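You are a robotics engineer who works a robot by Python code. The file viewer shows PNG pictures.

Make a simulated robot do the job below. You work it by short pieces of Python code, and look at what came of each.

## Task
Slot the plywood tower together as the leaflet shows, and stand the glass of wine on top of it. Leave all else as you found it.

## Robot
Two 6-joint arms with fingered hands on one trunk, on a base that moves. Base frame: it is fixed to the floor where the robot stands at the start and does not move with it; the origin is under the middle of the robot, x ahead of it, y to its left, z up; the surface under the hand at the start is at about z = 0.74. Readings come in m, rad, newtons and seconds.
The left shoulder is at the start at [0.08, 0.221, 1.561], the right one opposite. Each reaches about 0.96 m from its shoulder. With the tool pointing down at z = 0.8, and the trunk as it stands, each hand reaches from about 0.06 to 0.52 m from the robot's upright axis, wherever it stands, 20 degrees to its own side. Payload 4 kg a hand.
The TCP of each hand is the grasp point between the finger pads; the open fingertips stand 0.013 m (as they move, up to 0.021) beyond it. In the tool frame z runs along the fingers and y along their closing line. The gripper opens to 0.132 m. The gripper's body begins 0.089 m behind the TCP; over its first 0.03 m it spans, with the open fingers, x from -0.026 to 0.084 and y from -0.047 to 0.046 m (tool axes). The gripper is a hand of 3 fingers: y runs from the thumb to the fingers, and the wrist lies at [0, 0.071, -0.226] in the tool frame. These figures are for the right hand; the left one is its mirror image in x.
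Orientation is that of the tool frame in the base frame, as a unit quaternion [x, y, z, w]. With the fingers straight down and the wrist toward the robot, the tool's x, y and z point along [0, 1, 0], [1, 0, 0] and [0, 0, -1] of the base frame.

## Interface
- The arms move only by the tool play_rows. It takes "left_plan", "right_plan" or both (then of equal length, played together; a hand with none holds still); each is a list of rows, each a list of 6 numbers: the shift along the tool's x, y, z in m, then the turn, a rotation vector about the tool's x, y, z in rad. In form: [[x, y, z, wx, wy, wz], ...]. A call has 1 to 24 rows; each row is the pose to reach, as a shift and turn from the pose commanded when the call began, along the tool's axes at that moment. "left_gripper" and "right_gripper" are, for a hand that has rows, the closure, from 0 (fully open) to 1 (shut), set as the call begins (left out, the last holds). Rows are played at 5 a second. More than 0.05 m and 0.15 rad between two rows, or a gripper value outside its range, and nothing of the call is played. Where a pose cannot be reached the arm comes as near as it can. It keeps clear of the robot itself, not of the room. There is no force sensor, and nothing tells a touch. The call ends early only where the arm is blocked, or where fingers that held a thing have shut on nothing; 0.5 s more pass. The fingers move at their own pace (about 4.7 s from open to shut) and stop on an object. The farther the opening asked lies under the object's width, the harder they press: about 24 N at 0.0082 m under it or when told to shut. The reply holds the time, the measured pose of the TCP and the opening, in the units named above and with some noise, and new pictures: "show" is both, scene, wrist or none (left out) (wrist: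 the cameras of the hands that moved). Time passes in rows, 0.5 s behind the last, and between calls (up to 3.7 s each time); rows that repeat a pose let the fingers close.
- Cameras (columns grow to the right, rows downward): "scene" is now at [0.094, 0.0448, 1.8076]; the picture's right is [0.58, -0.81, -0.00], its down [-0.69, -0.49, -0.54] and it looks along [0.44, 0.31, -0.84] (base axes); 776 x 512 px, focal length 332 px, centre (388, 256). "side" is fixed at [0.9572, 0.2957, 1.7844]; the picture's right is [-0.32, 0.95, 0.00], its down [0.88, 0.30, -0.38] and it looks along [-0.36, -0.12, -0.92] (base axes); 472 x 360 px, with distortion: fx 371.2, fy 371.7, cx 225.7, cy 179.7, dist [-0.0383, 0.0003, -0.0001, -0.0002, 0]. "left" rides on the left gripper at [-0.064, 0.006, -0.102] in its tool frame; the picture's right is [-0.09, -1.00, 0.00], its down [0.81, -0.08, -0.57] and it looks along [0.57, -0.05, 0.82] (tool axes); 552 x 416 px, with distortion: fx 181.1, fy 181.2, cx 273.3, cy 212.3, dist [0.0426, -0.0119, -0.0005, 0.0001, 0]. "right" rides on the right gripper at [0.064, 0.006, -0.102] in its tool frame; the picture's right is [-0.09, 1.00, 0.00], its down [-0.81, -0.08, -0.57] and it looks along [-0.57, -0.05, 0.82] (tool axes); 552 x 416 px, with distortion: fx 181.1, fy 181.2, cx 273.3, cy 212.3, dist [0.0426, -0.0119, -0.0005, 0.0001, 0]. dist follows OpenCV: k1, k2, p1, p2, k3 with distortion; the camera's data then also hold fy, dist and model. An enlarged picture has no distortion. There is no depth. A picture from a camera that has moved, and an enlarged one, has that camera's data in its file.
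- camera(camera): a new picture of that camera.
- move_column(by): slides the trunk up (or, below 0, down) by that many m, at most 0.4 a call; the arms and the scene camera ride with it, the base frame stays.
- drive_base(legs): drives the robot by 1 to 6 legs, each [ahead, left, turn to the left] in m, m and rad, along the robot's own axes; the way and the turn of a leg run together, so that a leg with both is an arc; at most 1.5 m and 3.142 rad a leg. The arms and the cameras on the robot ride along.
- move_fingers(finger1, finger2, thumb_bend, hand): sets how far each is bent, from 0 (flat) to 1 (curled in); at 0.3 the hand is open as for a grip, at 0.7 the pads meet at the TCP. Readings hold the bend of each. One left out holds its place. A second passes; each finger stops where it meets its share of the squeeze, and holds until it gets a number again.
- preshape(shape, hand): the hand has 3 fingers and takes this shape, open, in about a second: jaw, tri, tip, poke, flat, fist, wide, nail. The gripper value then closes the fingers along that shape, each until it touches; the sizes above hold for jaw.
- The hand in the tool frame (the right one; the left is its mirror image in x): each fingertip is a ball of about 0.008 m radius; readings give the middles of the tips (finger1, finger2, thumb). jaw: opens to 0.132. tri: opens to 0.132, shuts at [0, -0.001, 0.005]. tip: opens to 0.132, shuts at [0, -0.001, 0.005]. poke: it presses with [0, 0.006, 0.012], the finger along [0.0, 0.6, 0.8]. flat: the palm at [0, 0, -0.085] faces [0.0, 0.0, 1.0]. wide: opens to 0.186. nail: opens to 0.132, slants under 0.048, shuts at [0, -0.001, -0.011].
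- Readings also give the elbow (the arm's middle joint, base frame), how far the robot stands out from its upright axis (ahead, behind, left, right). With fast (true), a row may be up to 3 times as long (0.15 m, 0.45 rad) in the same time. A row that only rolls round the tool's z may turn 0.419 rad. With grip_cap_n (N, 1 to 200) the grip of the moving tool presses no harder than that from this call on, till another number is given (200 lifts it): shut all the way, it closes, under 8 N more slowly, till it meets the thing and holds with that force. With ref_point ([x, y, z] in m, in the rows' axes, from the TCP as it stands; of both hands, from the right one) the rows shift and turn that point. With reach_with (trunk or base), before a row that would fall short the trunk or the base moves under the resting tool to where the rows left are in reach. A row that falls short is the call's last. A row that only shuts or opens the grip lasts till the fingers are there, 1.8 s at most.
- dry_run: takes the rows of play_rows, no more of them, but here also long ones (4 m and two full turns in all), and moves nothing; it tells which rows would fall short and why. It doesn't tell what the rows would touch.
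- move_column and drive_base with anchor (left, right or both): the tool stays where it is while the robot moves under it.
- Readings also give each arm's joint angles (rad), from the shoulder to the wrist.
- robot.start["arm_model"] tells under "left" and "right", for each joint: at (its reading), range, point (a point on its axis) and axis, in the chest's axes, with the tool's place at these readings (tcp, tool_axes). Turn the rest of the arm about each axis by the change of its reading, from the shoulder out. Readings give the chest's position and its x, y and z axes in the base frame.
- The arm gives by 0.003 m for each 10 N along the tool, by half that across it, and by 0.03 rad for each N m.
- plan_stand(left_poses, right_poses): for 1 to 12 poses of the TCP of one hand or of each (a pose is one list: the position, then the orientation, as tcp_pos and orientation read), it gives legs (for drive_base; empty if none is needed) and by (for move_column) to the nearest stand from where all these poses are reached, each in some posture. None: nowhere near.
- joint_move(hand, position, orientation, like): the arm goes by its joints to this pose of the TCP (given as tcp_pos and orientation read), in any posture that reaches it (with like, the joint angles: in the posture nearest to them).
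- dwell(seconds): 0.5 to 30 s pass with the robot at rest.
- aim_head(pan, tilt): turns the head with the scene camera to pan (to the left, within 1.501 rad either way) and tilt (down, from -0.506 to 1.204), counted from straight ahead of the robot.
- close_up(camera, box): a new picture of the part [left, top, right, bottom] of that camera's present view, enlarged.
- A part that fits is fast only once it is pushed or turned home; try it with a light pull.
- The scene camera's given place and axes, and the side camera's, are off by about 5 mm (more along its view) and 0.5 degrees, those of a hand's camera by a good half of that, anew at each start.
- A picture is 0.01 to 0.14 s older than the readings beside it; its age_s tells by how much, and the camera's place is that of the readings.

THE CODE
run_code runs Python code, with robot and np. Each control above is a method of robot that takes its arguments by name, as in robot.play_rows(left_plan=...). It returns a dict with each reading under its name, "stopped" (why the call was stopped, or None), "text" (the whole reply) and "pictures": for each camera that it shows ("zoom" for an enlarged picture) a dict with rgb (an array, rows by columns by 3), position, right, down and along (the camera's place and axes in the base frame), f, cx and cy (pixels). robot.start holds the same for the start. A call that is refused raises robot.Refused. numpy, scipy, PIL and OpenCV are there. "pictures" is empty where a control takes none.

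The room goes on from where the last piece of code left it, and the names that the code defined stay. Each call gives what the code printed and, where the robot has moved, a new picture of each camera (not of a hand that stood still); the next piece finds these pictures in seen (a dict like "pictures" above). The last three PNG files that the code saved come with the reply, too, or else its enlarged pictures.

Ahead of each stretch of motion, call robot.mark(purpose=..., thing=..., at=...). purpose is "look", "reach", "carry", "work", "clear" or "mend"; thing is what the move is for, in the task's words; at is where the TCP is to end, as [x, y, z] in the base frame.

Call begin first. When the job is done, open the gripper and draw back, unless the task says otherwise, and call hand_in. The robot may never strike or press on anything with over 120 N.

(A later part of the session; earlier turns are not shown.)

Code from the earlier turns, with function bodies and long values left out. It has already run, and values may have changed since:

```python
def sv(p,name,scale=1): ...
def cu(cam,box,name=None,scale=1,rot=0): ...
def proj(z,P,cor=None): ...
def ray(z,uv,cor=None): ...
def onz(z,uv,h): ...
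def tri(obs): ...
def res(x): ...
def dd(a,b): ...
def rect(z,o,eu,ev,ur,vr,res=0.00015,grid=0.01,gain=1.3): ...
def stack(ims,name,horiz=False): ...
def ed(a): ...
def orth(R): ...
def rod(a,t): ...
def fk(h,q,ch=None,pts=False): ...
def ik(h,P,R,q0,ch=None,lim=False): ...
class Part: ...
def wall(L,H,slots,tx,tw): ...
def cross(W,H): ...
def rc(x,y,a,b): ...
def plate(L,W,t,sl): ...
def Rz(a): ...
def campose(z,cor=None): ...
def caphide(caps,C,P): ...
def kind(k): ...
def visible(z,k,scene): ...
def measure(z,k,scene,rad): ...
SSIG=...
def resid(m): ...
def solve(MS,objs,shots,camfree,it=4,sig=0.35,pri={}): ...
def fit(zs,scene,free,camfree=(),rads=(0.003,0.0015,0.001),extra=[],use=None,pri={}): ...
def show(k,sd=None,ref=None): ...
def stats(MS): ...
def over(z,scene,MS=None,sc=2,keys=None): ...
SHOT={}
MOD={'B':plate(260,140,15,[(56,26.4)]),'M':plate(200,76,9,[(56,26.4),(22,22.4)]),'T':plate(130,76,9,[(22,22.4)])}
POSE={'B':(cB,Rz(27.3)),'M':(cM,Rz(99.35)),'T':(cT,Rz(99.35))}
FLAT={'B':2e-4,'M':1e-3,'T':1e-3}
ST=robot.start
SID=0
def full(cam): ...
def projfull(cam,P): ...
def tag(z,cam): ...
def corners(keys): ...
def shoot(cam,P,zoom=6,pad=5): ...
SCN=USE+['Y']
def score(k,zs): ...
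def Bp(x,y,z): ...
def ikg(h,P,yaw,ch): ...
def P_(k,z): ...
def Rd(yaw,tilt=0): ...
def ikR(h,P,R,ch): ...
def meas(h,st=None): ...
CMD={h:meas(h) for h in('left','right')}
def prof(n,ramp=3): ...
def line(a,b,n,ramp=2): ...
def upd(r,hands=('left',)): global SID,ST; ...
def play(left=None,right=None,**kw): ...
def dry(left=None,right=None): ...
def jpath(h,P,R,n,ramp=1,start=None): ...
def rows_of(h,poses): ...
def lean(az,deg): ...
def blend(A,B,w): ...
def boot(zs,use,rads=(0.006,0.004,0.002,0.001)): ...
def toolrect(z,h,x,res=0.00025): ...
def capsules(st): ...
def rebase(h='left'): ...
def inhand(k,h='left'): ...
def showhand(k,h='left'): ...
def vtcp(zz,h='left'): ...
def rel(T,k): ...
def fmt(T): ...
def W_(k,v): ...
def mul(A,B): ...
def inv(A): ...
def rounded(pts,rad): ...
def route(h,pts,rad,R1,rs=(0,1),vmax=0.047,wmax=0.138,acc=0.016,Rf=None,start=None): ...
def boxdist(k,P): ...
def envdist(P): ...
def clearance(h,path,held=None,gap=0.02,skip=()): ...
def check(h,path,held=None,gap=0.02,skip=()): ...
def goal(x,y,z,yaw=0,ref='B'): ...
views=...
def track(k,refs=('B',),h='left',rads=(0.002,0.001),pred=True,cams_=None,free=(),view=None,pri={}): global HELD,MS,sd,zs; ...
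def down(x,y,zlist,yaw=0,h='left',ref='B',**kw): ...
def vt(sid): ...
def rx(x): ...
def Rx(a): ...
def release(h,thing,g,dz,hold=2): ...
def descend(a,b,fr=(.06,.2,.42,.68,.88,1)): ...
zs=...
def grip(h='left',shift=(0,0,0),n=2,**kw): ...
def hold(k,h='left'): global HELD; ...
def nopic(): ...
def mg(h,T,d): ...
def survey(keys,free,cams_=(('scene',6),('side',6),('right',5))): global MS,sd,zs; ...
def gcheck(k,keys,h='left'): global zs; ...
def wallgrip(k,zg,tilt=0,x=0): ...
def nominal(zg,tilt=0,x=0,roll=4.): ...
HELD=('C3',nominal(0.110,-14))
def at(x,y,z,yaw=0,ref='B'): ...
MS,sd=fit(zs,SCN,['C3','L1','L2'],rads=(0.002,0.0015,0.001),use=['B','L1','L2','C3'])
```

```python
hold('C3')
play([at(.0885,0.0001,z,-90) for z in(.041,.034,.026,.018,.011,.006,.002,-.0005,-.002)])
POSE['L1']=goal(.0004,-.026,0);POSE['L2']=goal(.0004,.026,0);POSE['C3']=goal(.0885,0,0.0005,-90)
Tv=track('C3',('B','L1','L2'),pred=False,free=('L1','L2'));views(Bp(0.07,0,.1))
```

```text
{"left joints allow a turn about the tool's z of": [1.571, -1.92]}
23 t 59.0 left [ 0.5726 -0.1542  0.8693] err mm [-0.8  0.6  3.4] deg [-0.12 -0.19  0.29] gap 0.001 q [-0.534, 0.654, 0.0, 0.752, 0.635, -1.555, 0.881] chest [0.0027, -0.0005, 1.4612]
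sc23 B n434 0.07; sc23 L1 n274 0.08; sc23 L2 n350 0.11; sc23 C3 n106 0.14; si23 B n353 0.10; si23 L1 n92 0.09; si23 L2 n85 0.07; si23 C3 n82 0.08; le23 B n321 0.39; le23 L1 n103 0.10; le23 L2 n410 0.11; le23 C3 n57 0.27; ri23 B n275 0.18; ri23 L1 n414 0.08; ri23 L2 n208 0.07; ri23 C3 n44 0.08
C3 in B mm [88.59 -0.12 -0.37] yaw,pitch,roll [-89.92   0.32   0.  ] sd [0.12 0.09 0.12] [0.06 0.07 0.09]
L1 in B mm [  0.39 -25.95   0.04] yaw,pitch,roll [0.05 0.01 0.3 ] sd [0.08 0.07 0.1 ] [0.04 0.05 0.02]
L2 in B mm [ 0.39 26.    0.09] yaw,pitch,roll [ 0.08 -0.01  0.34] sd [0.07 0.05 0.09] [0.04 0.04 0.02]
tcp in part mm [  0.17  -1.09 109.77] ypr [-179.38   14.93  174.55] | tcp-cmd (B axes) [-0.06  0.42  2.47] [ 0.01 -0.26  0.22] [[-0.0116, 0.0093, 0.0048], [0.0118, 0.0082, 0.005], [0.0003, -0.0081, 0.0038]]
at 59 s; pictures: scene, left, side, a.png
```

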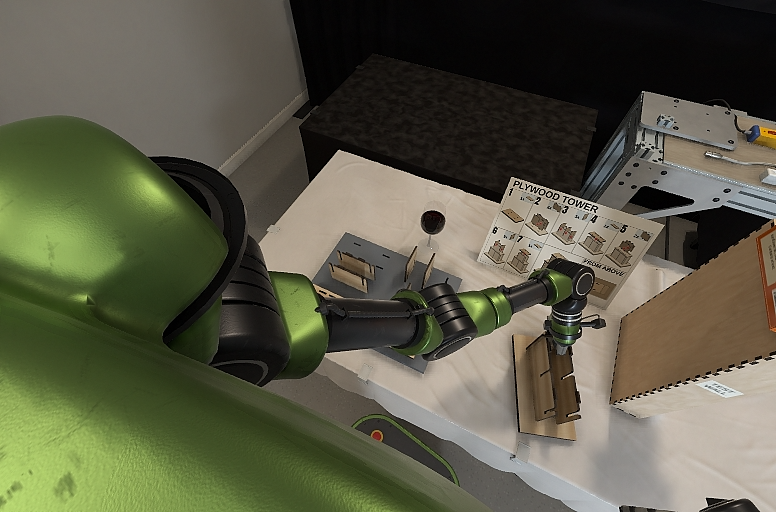

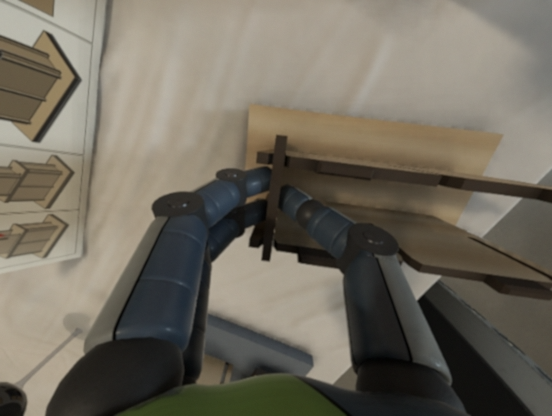

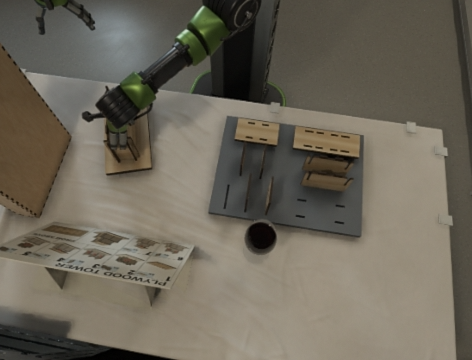

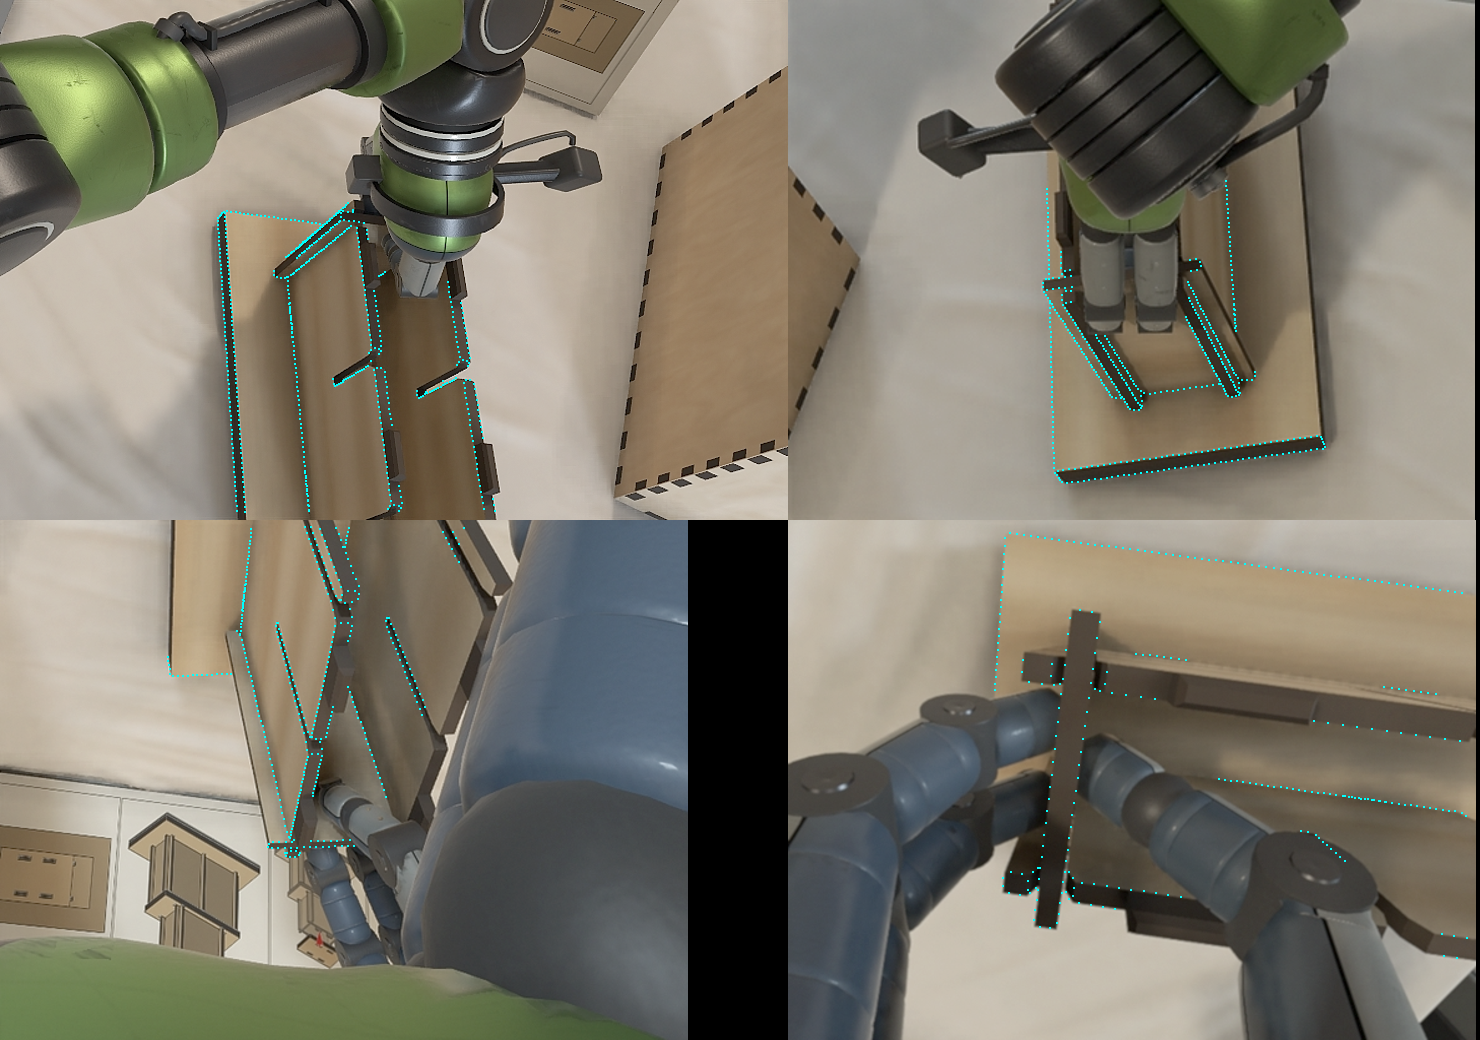

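```python
MOD['C1']=MOD['C2']=MOD['C3']=cross(76,119.5);MOD['D1']=MOD['D2']=cross(76,89.5)
for k in('C1','C2','C3','D1','D2'): POSE[k]=(POSE[k][0]+[0,0,.0005],POSE[k][1])
release('left','first lower cross wall',0.86,0.045)
G=wallgrip('C2',0.111,-4,0.0005);hv=(G[0]+[0,0,.035],G[1])
pl=route('left',[np.r_[.575,-.08,.925],np.r_[G[0][:2],.92],hv[0]],[(.04,.04),(.07,.024)],G[1],rs=(0.05,0.9))+descend(hv,G,(.08,.3,.6,.85,1))
if check('left',pl,None,0.018) and len(pl)<=24 and ST['left_finger_gap']>0.016:
    robot.mark(purpose='reach',thing='second lower cross wall',at=list(G[0]))
    play(pl)
    survey(['B','L1','L2','C3'],['L1','L2','C3'])
    Tv=gcheck('C2',['C2','C1','D1','D2','T','S1']);nopic()
```

```text
{"left joints allow a turn about the tool's z of": [4.189, -1.92]}
24 t 61.5 left [ 0.5723 -0.1553  0.9113] err mm [-1.1 -0.5  0.4] deg [-0.06 -0.08  0.34] gap 0.0181 q [-0.534, 0.614, 0.0, 0.949, 0.641, -1.682, 0.977] chest [0.003, -0.0019, 1.4606]
19 rows; min margin 0.22
clear 13L2* 15L2* 20L2* 45L2* 74L2* 98C3* 122C3* 131D2* 107C2* 81C2* 52C2* 34C2* 24C2* 17C2* 15C2* 9C2* 6C2* 6C2* 6C2*
every row is in reach
{"left joints allow a turn about the tool's z of": [1.047, -1.222]}
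25 t 65.8 left [0.5857 0.2351 0.8587] err mm [-0.4  1.1 -0.5] deg [-0.08  0.15  0.09] gap 0.0181 q [0.141, 0.283, 0.0, 1.335, 0.639, -1.539, 1.574] chest [0.0026, -0.0004, 1.461]
L1 in B mm [  0.41 -25.94  -0.03] yaw,pitch,roll [ 0.02 -0.01  0.03] sd [0.08 0.07 0.1 ] [0.04 0.04 0.02]
L2 in B mm [ 0.39 25.99 -0.05] yaw,pitch,roll [ 0.04 -0.01  0.05] sd [0.08 0.07 0.11] [0.04 0.05 0.02]
C3 in B mm [88.66 -0.19 -0.07] yaw,pitch,roll [-89.99   0.01   0.05] sd [0.11 0.09 0.1 ] [0.06 0.06 0.1 ]
le25 C1 n128 0.09; le25 S1 n255 0.21; le25 C2 n83 0.11; le25 D1 n207 0.22; le25 D2 n287 0.20; le25 T n204 0.19
tcp in C2 mm [  0.5    0.36 111.09] ypr [179.96   3.85 176.65] [0.05 0.08 0.05 0.32 0.28 0.25]
at 66 s; pictures: scene, left, side, a.png
```

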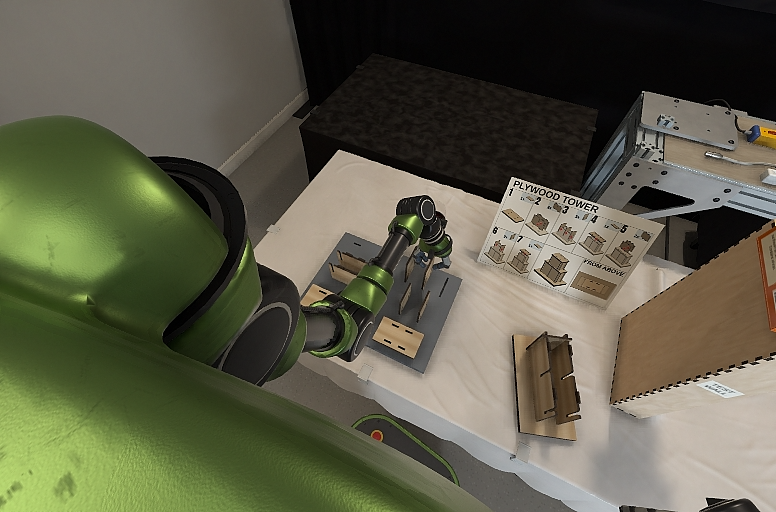

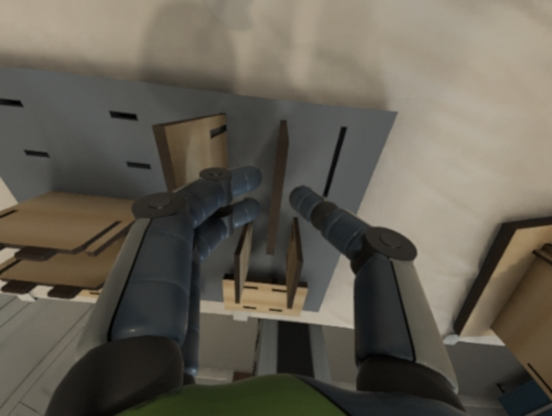

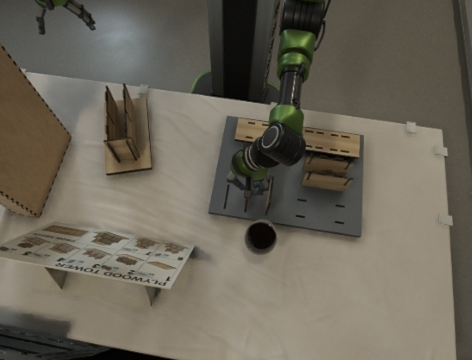

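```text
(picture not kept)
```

```python
grip(n=3);print(ST['left_fingertips'])
FLAT.pop('C2');HELD=('C2',nominal(0.110,-4,0.0005,5.5))
T=mul(goal(0.0004,0,.133,-90),inv(HELD[1]));p=CMD['left'][0]
pl=route('left',[p+[0,0,.07],T[0]+[0.02,.15,.012],T[0]],[(.035,.04),(.06,.05)],T[1],rs=(0.35,1.0),acc=0.011,vmax=0.045)
ok=check('left',pl,HELD,0.006);print([round(float(ikR('left',p,R,np.array(ST['chest position']))[0]),2) for p,R in pl])
```

```text
{"left joints allow a turn about the tool's z of": [1.047, -1.222]}
26 t 67.9 left [0.5852 0.2348 0.8591] err mm [-0.9  0.8 -0.1] deg [-0.07  0.03  0.09] gap 0.0023 q [0.141, 0.283, 0.0, 1.332, 0.637, -1.538, 1.573] chest [0.0026, -0.0003, 1.461]
[[-0.0117, 0.008, 0.005], [0.0122, 0.0075, 0.0051], [0.0003, -0.0087, 0.0029]]
18 rows; min margin 0.02
clear 0Y 2Y 23Y 24D2 18D2 46D2 84D2 116Y 131C3 100C3 72C3 47C3 29L2 11L2 8L2 6L2 5L1 5L1
every row is in reach
[0.46, 0.42, 0.36, 0.32, 0.32, 0.34, 0.31, 0.25, 0.2, 0.15, 0.1, 0.06, 0.04, 0.02, 0.02, 0.03, 0.04, 0.04]
at 68 s; pictures: scene, left, side
```

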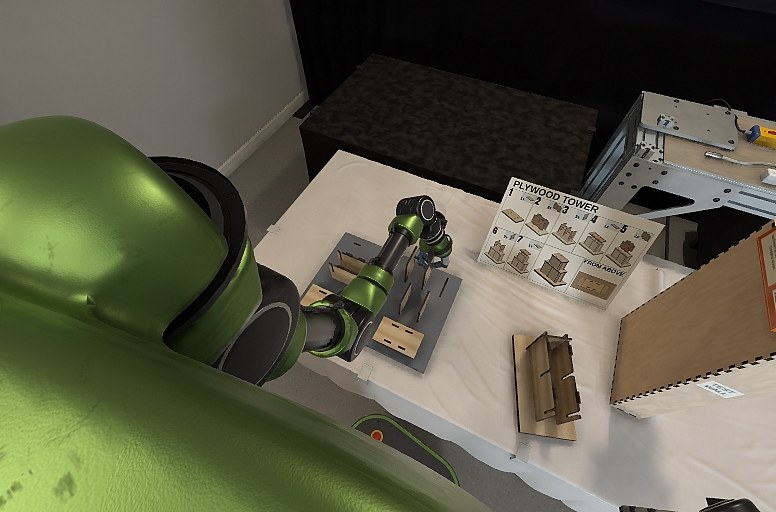

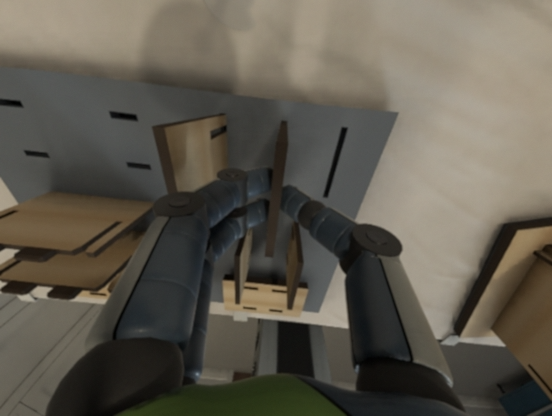

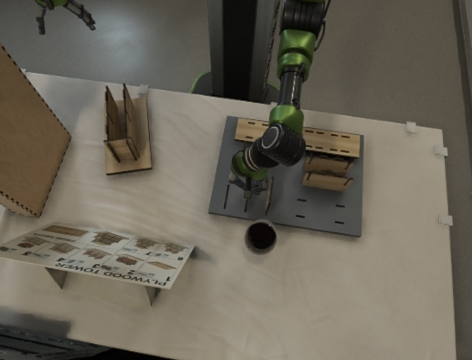

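```python
pl=route('left',[p+[0,0,.075],T[0]+[0.045,.15,.014],T[0]],[(.035,.04),(.06,.05)],T[1],rs=(0.35,1.0),acc=0.011,vmax=0.045)
if check('left',pl,HELD,0.006):
    robot.mark(purpose='carry',thing='second lower cross wall',at=list(at(0,0,0,-90)[0]))
    play(pl)
    Tv=track('C2',('B','L1','L2','C3'),rads=(0.004,0.002,0.001));views(Bp(0.0,0,.15))
```

```text
18 rows; min margin 0.02
clear 0Y 2Y 23Y 27D2 21D2 47D2 85D2 119Y 132C3 101C3 71C3 43L2 21L2 12L2 9L2 6L2 5L1 5L1
every row is in reach
{"left joints allow a turn about the tool's z of": [0.0, -1.745]}
27 t 72.7 left [ 0.496  -0.1936  1.0011] err mm [ 1.   0.6 -0.9] deg [ 0.03 -0.04 -0.18] gap 0.0023 q [-0.698, 0.614, 0.0, 1.23, 0.628, -1.963, 1.361] chest [0.0035, -0.0016, 1.4607]
sc27 B n317 0.08; sc27 L1 n245 0.07; sc27 L2 n300 0.08; sc27 C3 n10 0.04; sc27 C2 n348 0.06; si27 B n429 0.16; si27 L1 n214 0.14; si27 L2 n352 0.15; si27 C2 n122 0.07; si27 C3 n112 0.11; le27 B n239 0.40; le27 L1 n496 0.18; le27 L2 n436 0.16; le27 C3 n178 0.10; le27 C2 n57 0.17; ri27 B n368 0.19; ri27 L1 n720 0.08; ri27 L2 n380 0.07; ri27 C3 n88 0.06; ri27 C2 n234 0.10
C2 in B mm [ -1.47   0.76 132.06] yaw,pitch,roll [-90.09   0.12  -1.1 ] sd [0.05 0.04 0.07] [0.04 0.04 0.05]
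tcp in part mm [  1.12  -0.28 109.39] ypr [179.84   3.91 173.27] | tcp-cmd (B axes) [ 0.55 -0.08 -1.57] [ 0.2  -0.12 -0.17] [[-0.0117, 0.008, 0.005], [0.0122, 0.0075, 0.0051], [0.0003, -0.0087, 0.0029]]
at 73 s; pictures: scene, left, side, a.png
```

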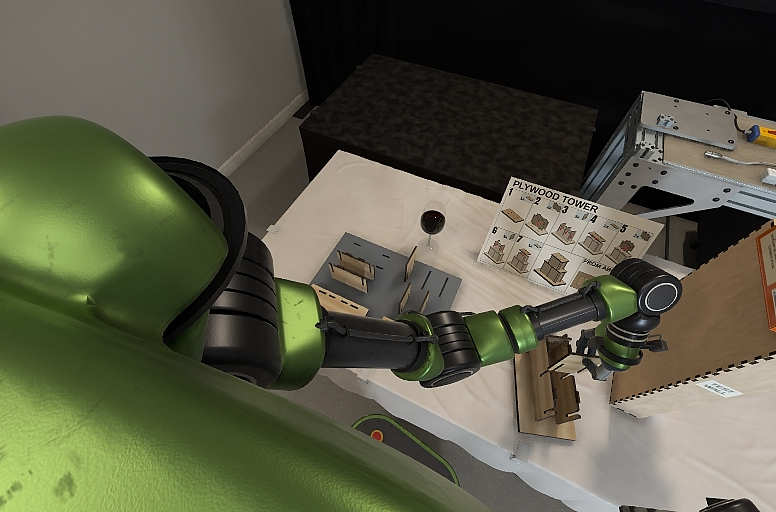

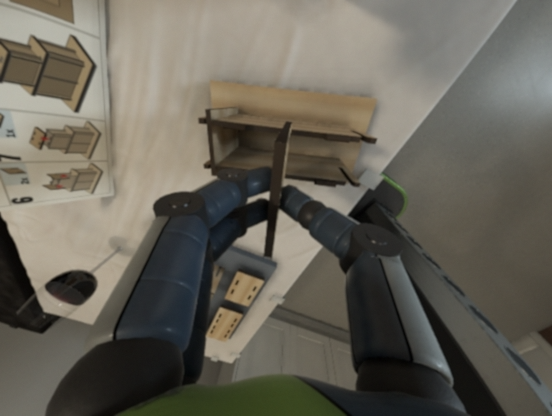

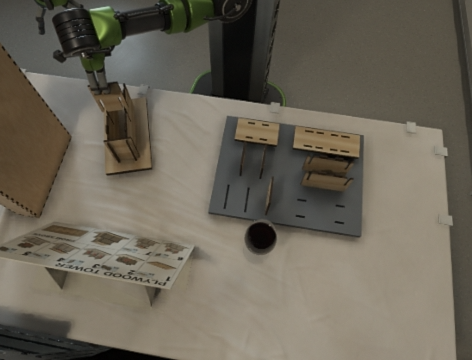

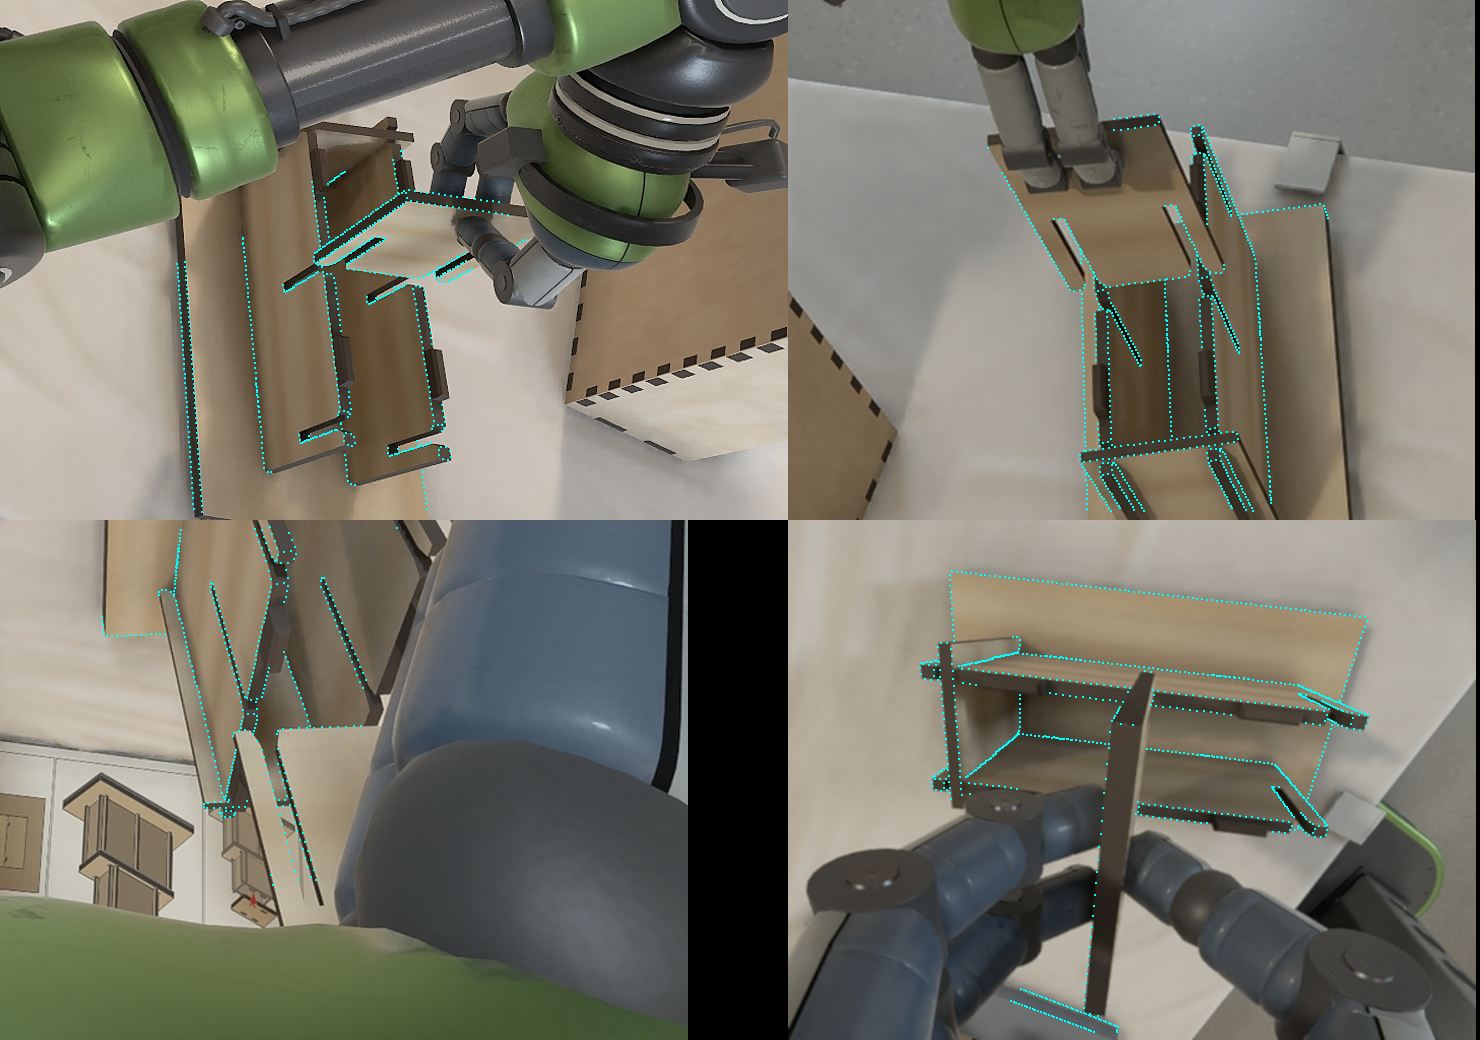

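```python
hold('C2')
robot.mark(purpose='work',thing='second lower cross wall into the long walls',at=list(at(0,0,0,-90)[0]))
play(line(CMD['left'],at(.0004,0,.126,-90),2,1)+[at(.0004,0,z,-90) for z in(.122,.117,.111,.102,.091,.080,.072,.068)])
Tv=track('C2',('B','L1','L2','C3'),free=('L1','L2','C3'));nopic()
```

```text
{"left joints allow a turn about the tool's z of": [0.524, -1.745]}
28 t 75.1 left [ 0.4946 -0.194   0.9377] err mm [-0.4  0.8 -0.2] deg [-0.1  -0.1  -0.25] gap 0.0024 q [-0.705, 0.59, 0.0, 1.093, 0.579, -1.819, 1.26] chest [0.0035, -0.0016, 1.4607]
sc28 B n302 0.09; sc28 L1 n146 0.08; sc28 L2 n219 0.06; sc28 C2 n279 0.09; si28 B n422 0.14; si28 L1 n180 0.10; si28 L2 n319 0.09; si28 C3 n115 0.08; si28 C2 n114 0.09; le28 B n398 0.57; le28 L1 n832 0.14; le28 L2 n620 0.20; le28 C3 n250 0.08; le28 C2 n93 0.19; ri28 B n249 0.19; ri28 L1 n319 0.08; ri28 L2 n164 0.06; ri28 C3 n39 0.04; ri28 C2 n91 0.08
C2 in B mm [ 0.55  1.06 69.25] yaw,pitch,roll [-89.77   0.15  -0.02] sd [0.07 0.06 0.1 ] [0.05 0.05 0.06]
L1 in B mm [  0.46 -25.93  -0.05] yaw,pitch,roll [ 0.04 -0.01  0.04] sd [0.08 0.06 0.1 ] [0.04 0.05 0.02]
L2 in B mm [ 0.43 25.99  0.03] yaw,pitch,roll [ 0.06 -0.02  0.04] sd [0.07 0.06 0.1 ] [0.03 0.05 0.02]
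C3 in B mm [88.61 -0.15 -0.03] yaw,pitch,roll [-89.9    0.01   0.01] sd [0.09 0.11 0.11] [0.08 0.05 0.1 ]
tcp in part mm [  1.1   -0.16 109.3 ] ypr [179.54   4.19 173.35] | tcp-cmd (B axes) [ 0.89  0.7  -0.4 ] [ 0.08 -0.02 -0.24] [[-0.0117, 0.008, 0.005], [0.0122, 0.0075, 0.0051], [0.0003, -0.0087, 0.0029]]
at 75 s; pictures: scene, left, side, a.png
```

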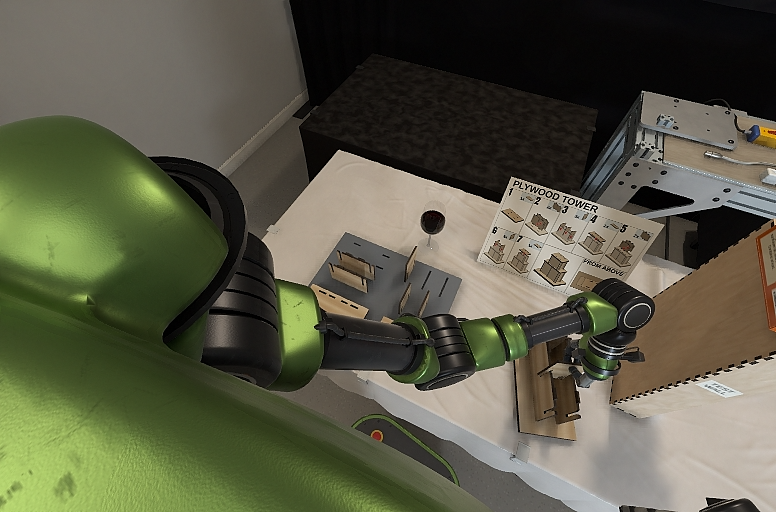

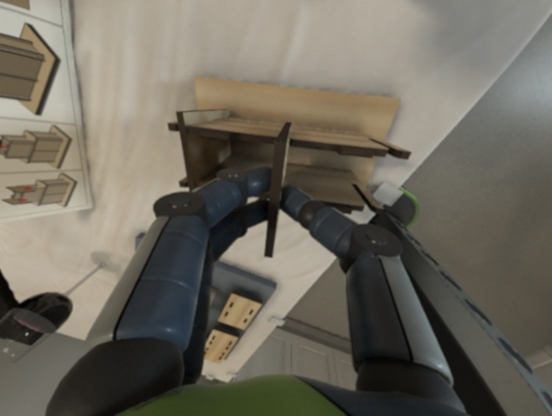

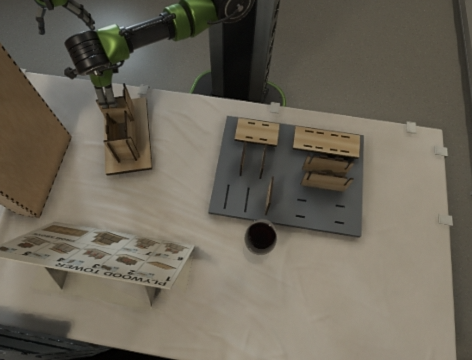

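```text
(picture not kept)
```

```python
hold('C2')
play([at(.0004,-.0001,z,-90) for z in(.066,.062,.058,.054,.049,.042,.034,.026,.019,.013,.008,.004,.001,-.0015)])
POSE['C2']=goal(.0004,0,0.0005,-90)
Tv=track('C2',('B','L1','L2','C3'),pred=False,free=('L1','L2','C3'));views(Bp(0.0,0,.1))
```

```text
{"left joints allow a turn about the tool's z of": [0.698, -1.745]}
29 t 78.1 left [ 0.4966 -0.1967  0.8683] err mm [ 1.4 -1.1  1.1] deg [ 0.02 -0.02 -0.02] gap 0.0024 q [-0.707, 0.625, 0.0, 0.829, 0.562, -1.625, 1.138] chest [0.0034, -0.0016, 1.4607]
sc29 B n292 0.07; sc29 L1 n70 0.07; sc29 L2 n176 0.11; sc29 C2 n227 0.08; si29 B n424 0.11; si29 L1 n134 0.08; si29 L2 n322 0.08; si29 C3 n110 0.09; si29 C2 n56 0.19; le29 B n200 0.53; le29 L1 n548 0.22; le29 L2 n250 0.21; le29 C3 n112 0.09; le29 C2 n69 0.08; ri29 B n278 0.19; ri29 L1 n373 0.08; ri29 L2 n166 0.07; ri29 C3 n43 0.11; ri29 C2 n117 0.05
C2 in B mm [-0.43 -0.29  0.11] yaw,pitch,roll [-89.79   0.16   0.04] sd [0.08 0.07 0.13] [0.05 0.06 0.08]
L1 in B mm [ -0.37 -26.     0.03] yaw,pitch,roll [ 0.07 -0.    0.23] sd [0.07 0.06 0.1 ] [0.04 0.04 0.02]
L2 in B mm [-0.48 25.91 -0.03] yaw,pitch,roll [0.06 0.02 0.17] sd [0.08 0.08 0.1 ] [0.05 0.05 0.02]
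C3 in B mm [88.37 -0.18 -0.02] yaw,pitch,roll [-89.96  -0.03   0.53] sd [0.14 0.14 0.1 ] [0.07 0.07 0.14]
tcp in part mm [  1.02  -0.18 109.12] ypr [179.57   4.28 173.37] | tcp-cmd (B axes) [-0.03  0.28  1.03] [ 0.15 -0.05 -0.  ] [[-0.0117, 0.008, 0.005], [0.0122, 0.0075, 0.0051], [0.0003, -0.0087, 0.0029]]
at 78 s; pictures: scene, left, side, a.png
```

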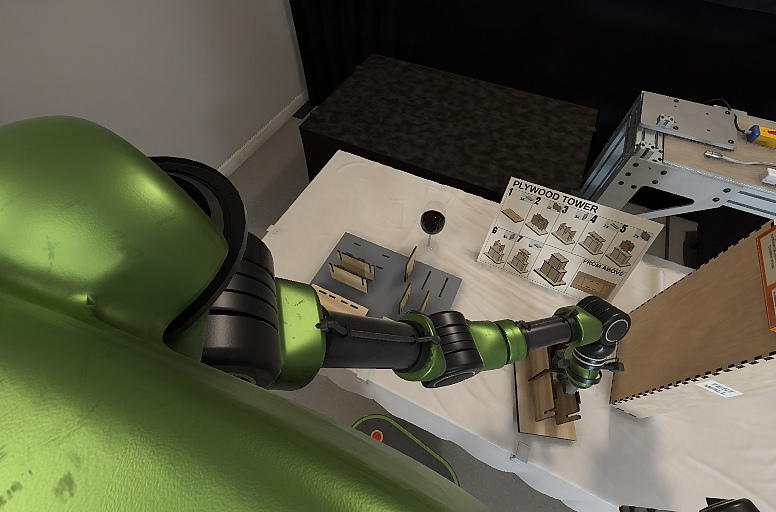

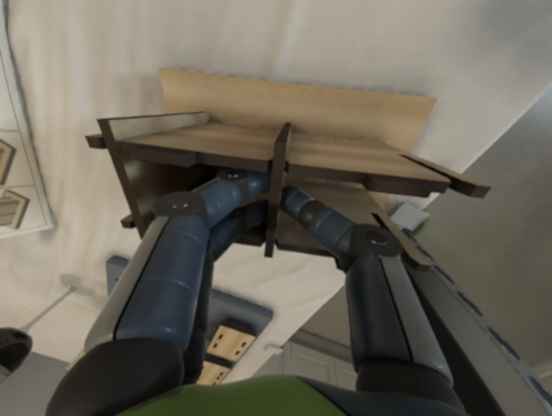

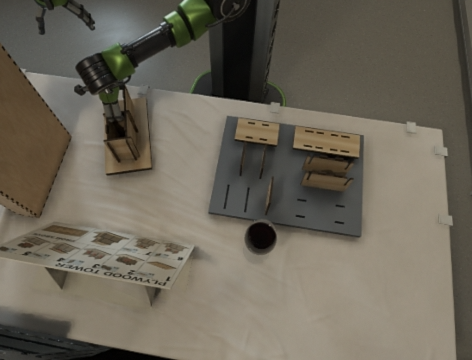

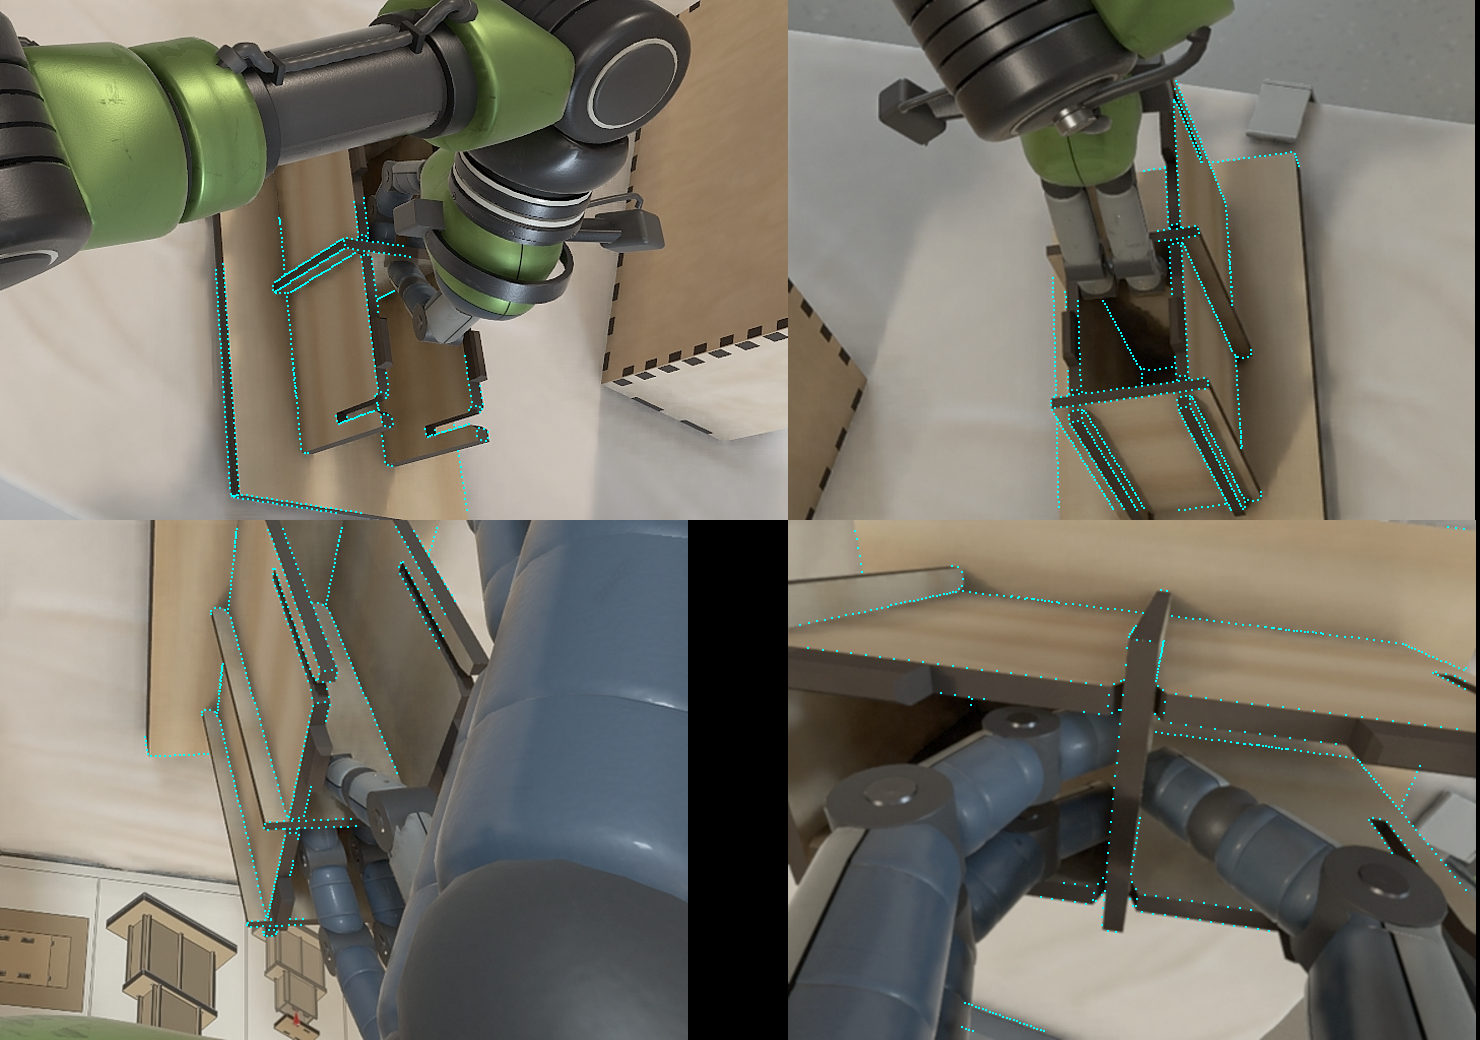

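```python
release('left','second lower cross wall',0.86,0.045)
G=wallgrip('C1',0.111,-3,0.0);hv=(G[0]+[0,0,.035],G[1])
pl=route('left',[np.r_[.505,-.12,.925],np.r_[G[0][:2],.92],hv[0]],[(.04,.04),(.07,.024)],G[1],rs=(0.05,0.85))+descend(hv,G,(.08,.3,.6,.85,1))
clearance('left',pl,None,0.018,skip=SCN)
if check('left',pl,None,0.018) and len(pl)<=24 and ST['left_finger_gap']>0.016:
    robot.mark(purpose='reach',thing='third lower cross wall',at=list(G[0]))
    play(pl)
    survey(['B','L1','L2','C3','C2'],['L1','L2','C3','C2'])
    Tv=gcheck('C1',['C1','D1','D2','T','S1','S2']);nopic()
```

```text
{"left joints allow a turn about the tool's z of": [4.189, -1.745]}
30 t 80.6 left [ 0.4949 -0.1937  0.9121] err mm [-0.3  1.9 -0.1] deg [ 0.02 -0.02 -0.02] gap 0.017 q [-0.705, 0.592, 0.0, 1.014, 0.571, -1.754, 1.218] chest [0.0033, -0.0016, 1.4607]
clear 93box* 107box* 137box* 181box* 226box* 268glass* 235glass* 203glass* 172glass* 143glass* 116glass* 90glass* 74glass* 59glass* 52glass* 50glass* 43glass* 35glass* 29glass* 26glass*
20 rows; min margin 0.14
clear 16L2* 15L2* 20L2* 42L2* 70C3* 95C3* 118C3* 124D2* 99D2* 79D2* 75D2* 52C1* 35C1* 24C1* 17C1* 15C1* 9C1* 6C1* 6C1* 6C1*
every row is in reach
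{"left joints allow a turn about the tool's z of": [0.873, -1.396]}
31 t 85.6 left [0.5763 0.2951 0.8599] err mm [0.2 2.  0.7] deg [-0.22 -0.05  0.25] gap 0.017 q [0.265, 0.298, 0.0, 1.312, 0.644, -1.621, 1.482] chest [0.0031, 0.001, 1.4604]
L1 in B mm [ -0.38 -26.     0.  ] yaw,pitch,roll [ 0.05 -0.02  0.03] sd [0.08 0.08 0.1 ] [0.04 0.05 0.02]
L2 in B mm [-0.4  25.96  0.  ] yaw,pitch,roll [ 0.06 -0.03  0.03] sd [0.08 0.07 0.1 ] [0.05 0.05 0.02]
C3 in B mm [88.35 -0.19 -0.04] yaw,pitch,roll [-90.03  -0.01   0.52] sd [0.11 0.09 0.1 ] [0.06 0.07 0.1 ]
C2 in B mm [-0.34 -0.28 -0.09] yaw,pitch,roll [-89.83   0.01   0.01] sd [0.08 0.07 0.1 ] [0.05 0.05 0.07]
le31 S1 n198 0.11; le31 S2 n48 0.09; le31 C1 n143 0.16; le31 D1 n279 0.13; le31 D2 n108 0.16; le31 T n175 0.17
tcp in C1 mm [  0.24   0.85 111.64] ypr [-179.94    2.98  176.76] [0.07 0.15 0.08 0.56 0.34 0.32]
at 86 s; pictures: scene, left, side, a.png
```

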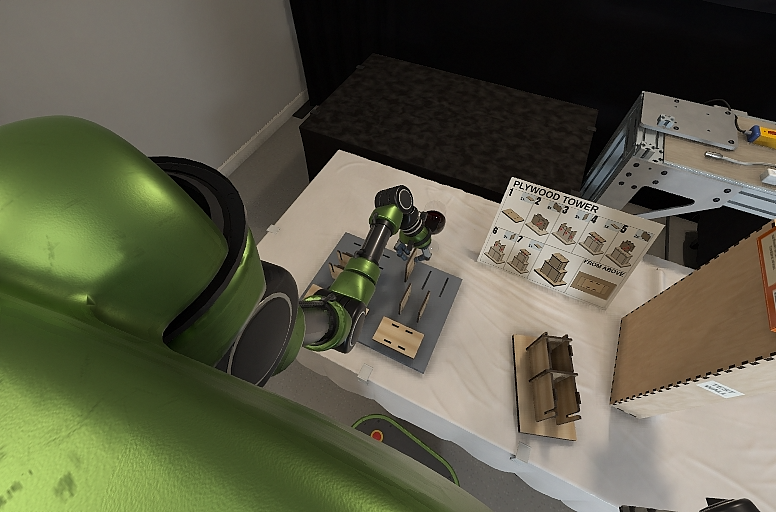

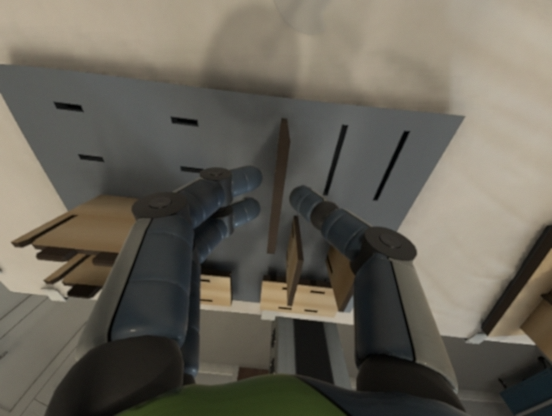

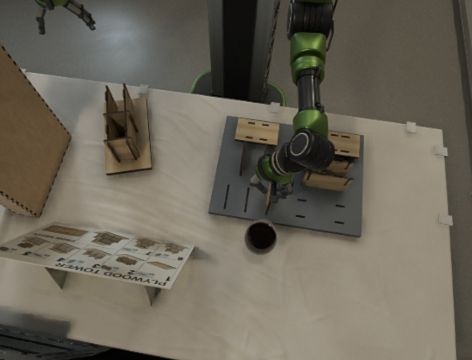

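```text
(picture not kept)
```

```python
grip(shift=-0.001*POSE['C1'][1][:,1],n=3);print(ST['left_fingertips'])
FLAT.pop('C1');HELD=('C1',nominal(0.110,-3,0.0003,6.3))
T=mul(goal(-0.0884,0,.133,-90),inv(HELD[1]));p=CMD['left'][0]
pl=route('left',[p+[0,0,.07],[.575,.12,.97],T[0]+[0.075,.14,.014],T[0]],[(.03,.04),(.05,.05),(.06,.05)],T[1],rs=(0.4,1.0),acc=0.011,vmax=0.046)
if check('left',pl,HELD,0.006) and len(pl)<=24:
    robot.mark(purpose='carry',thing='third lower cross wall',at=list(at(-.088,0,0,-90)[0]))
    play(pl)
    Tv=track('C1',('B','L1','L2','C3','C2'),rads=(0.004,0.002,0.001));views(Bp(-0.07,0,.15))
```

```text
{"left joints allow a turn about the tool's z of": [0.873, -1.396]}
32 t 86.8 left [0.5757 0.2931 0.8582] err mm [-0.5  1.  -1. ] deg [-0.22 -0.05  0.25] gap 0.0011 q [0.262, 0.297, 0.0, 1.312, 0.644, -1.618, 1.484] chest [0.0033, 0.0011, 1.4603]
[[-0.0119, 0.0093, 0.0046], [0.0124, 0.0088, 0.0063], [-0.0003, -0.0085, 0.0038]]
20 rows; min margin 0.05
clear 0Y 2Y 23Y 29D1 26D2 19D2 42D2 82D2 117Y 130C3 93C3 63C3 43C3 28L2 15L2 12L2 9L2 6L2 5L2 5L2
every row is in reach
{"left joints allow a turn about the tool's z of": [0.0, -1.571]}
33 t 91.5 left [ 0.4155 -0.2368  1.0001] err mm [-0.4 -2.2 -1.9] deg [-0.04 -0.24  0.  ] gap 0.0019 q [-0.857, 0.539, 0.0, 1.363, 0.625, -1.932, 1.532] chest [0.0019, -0.0016, 1.4618]
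sc33 B n204 0.07; sc33 L1 n47 0.07; sc33 L2 n95 0.10; sc33 C3 n31 0.12; sc33 C1 n349 0.07; si33 B n535 0.22; si33 L1 n406 0.11; si33 L2 n506 0.14; si33 C1 n140 0.08; si33 C3 n139 0.11; si33 C2 n102 0.20; le33 B n248 0.34; le33 L1 n413 0.17; le33 L2 n287 0.12; le33 C3 n153 0.10; le33 C2 n155 0.11; le33 C1 n124 0.12; ri33 B n298 0.17; ri33 L1 n378 0.08; ri33 L2 n216 0.05; ri33 C3 n88 0.12; ri33 C2 n109 0.05; ri33 C1 n132 0.09
C1 in B mm [-86.53  -0.65 132.41] yaw,pitch,roll [-90.66   0.27   1.28] sd [0.05 0.05 0.07] [0.05 0.04 0.04]
tcp in part mm [  0.09  -1.5  109.96] ypr [-179.36    3.17  174.83] | tcp-cmd (B axes) [-1.49 -0.91 -0.69] [ 0.08 -0.15 -0.08] [[-0.0119, 0.0093, 0.0046], [0.0124, 0.0088, 0.0063], [-0.0001, -0.0083, 0.0023]]
at 91 s; pictures: scene, left, side, a.png
```

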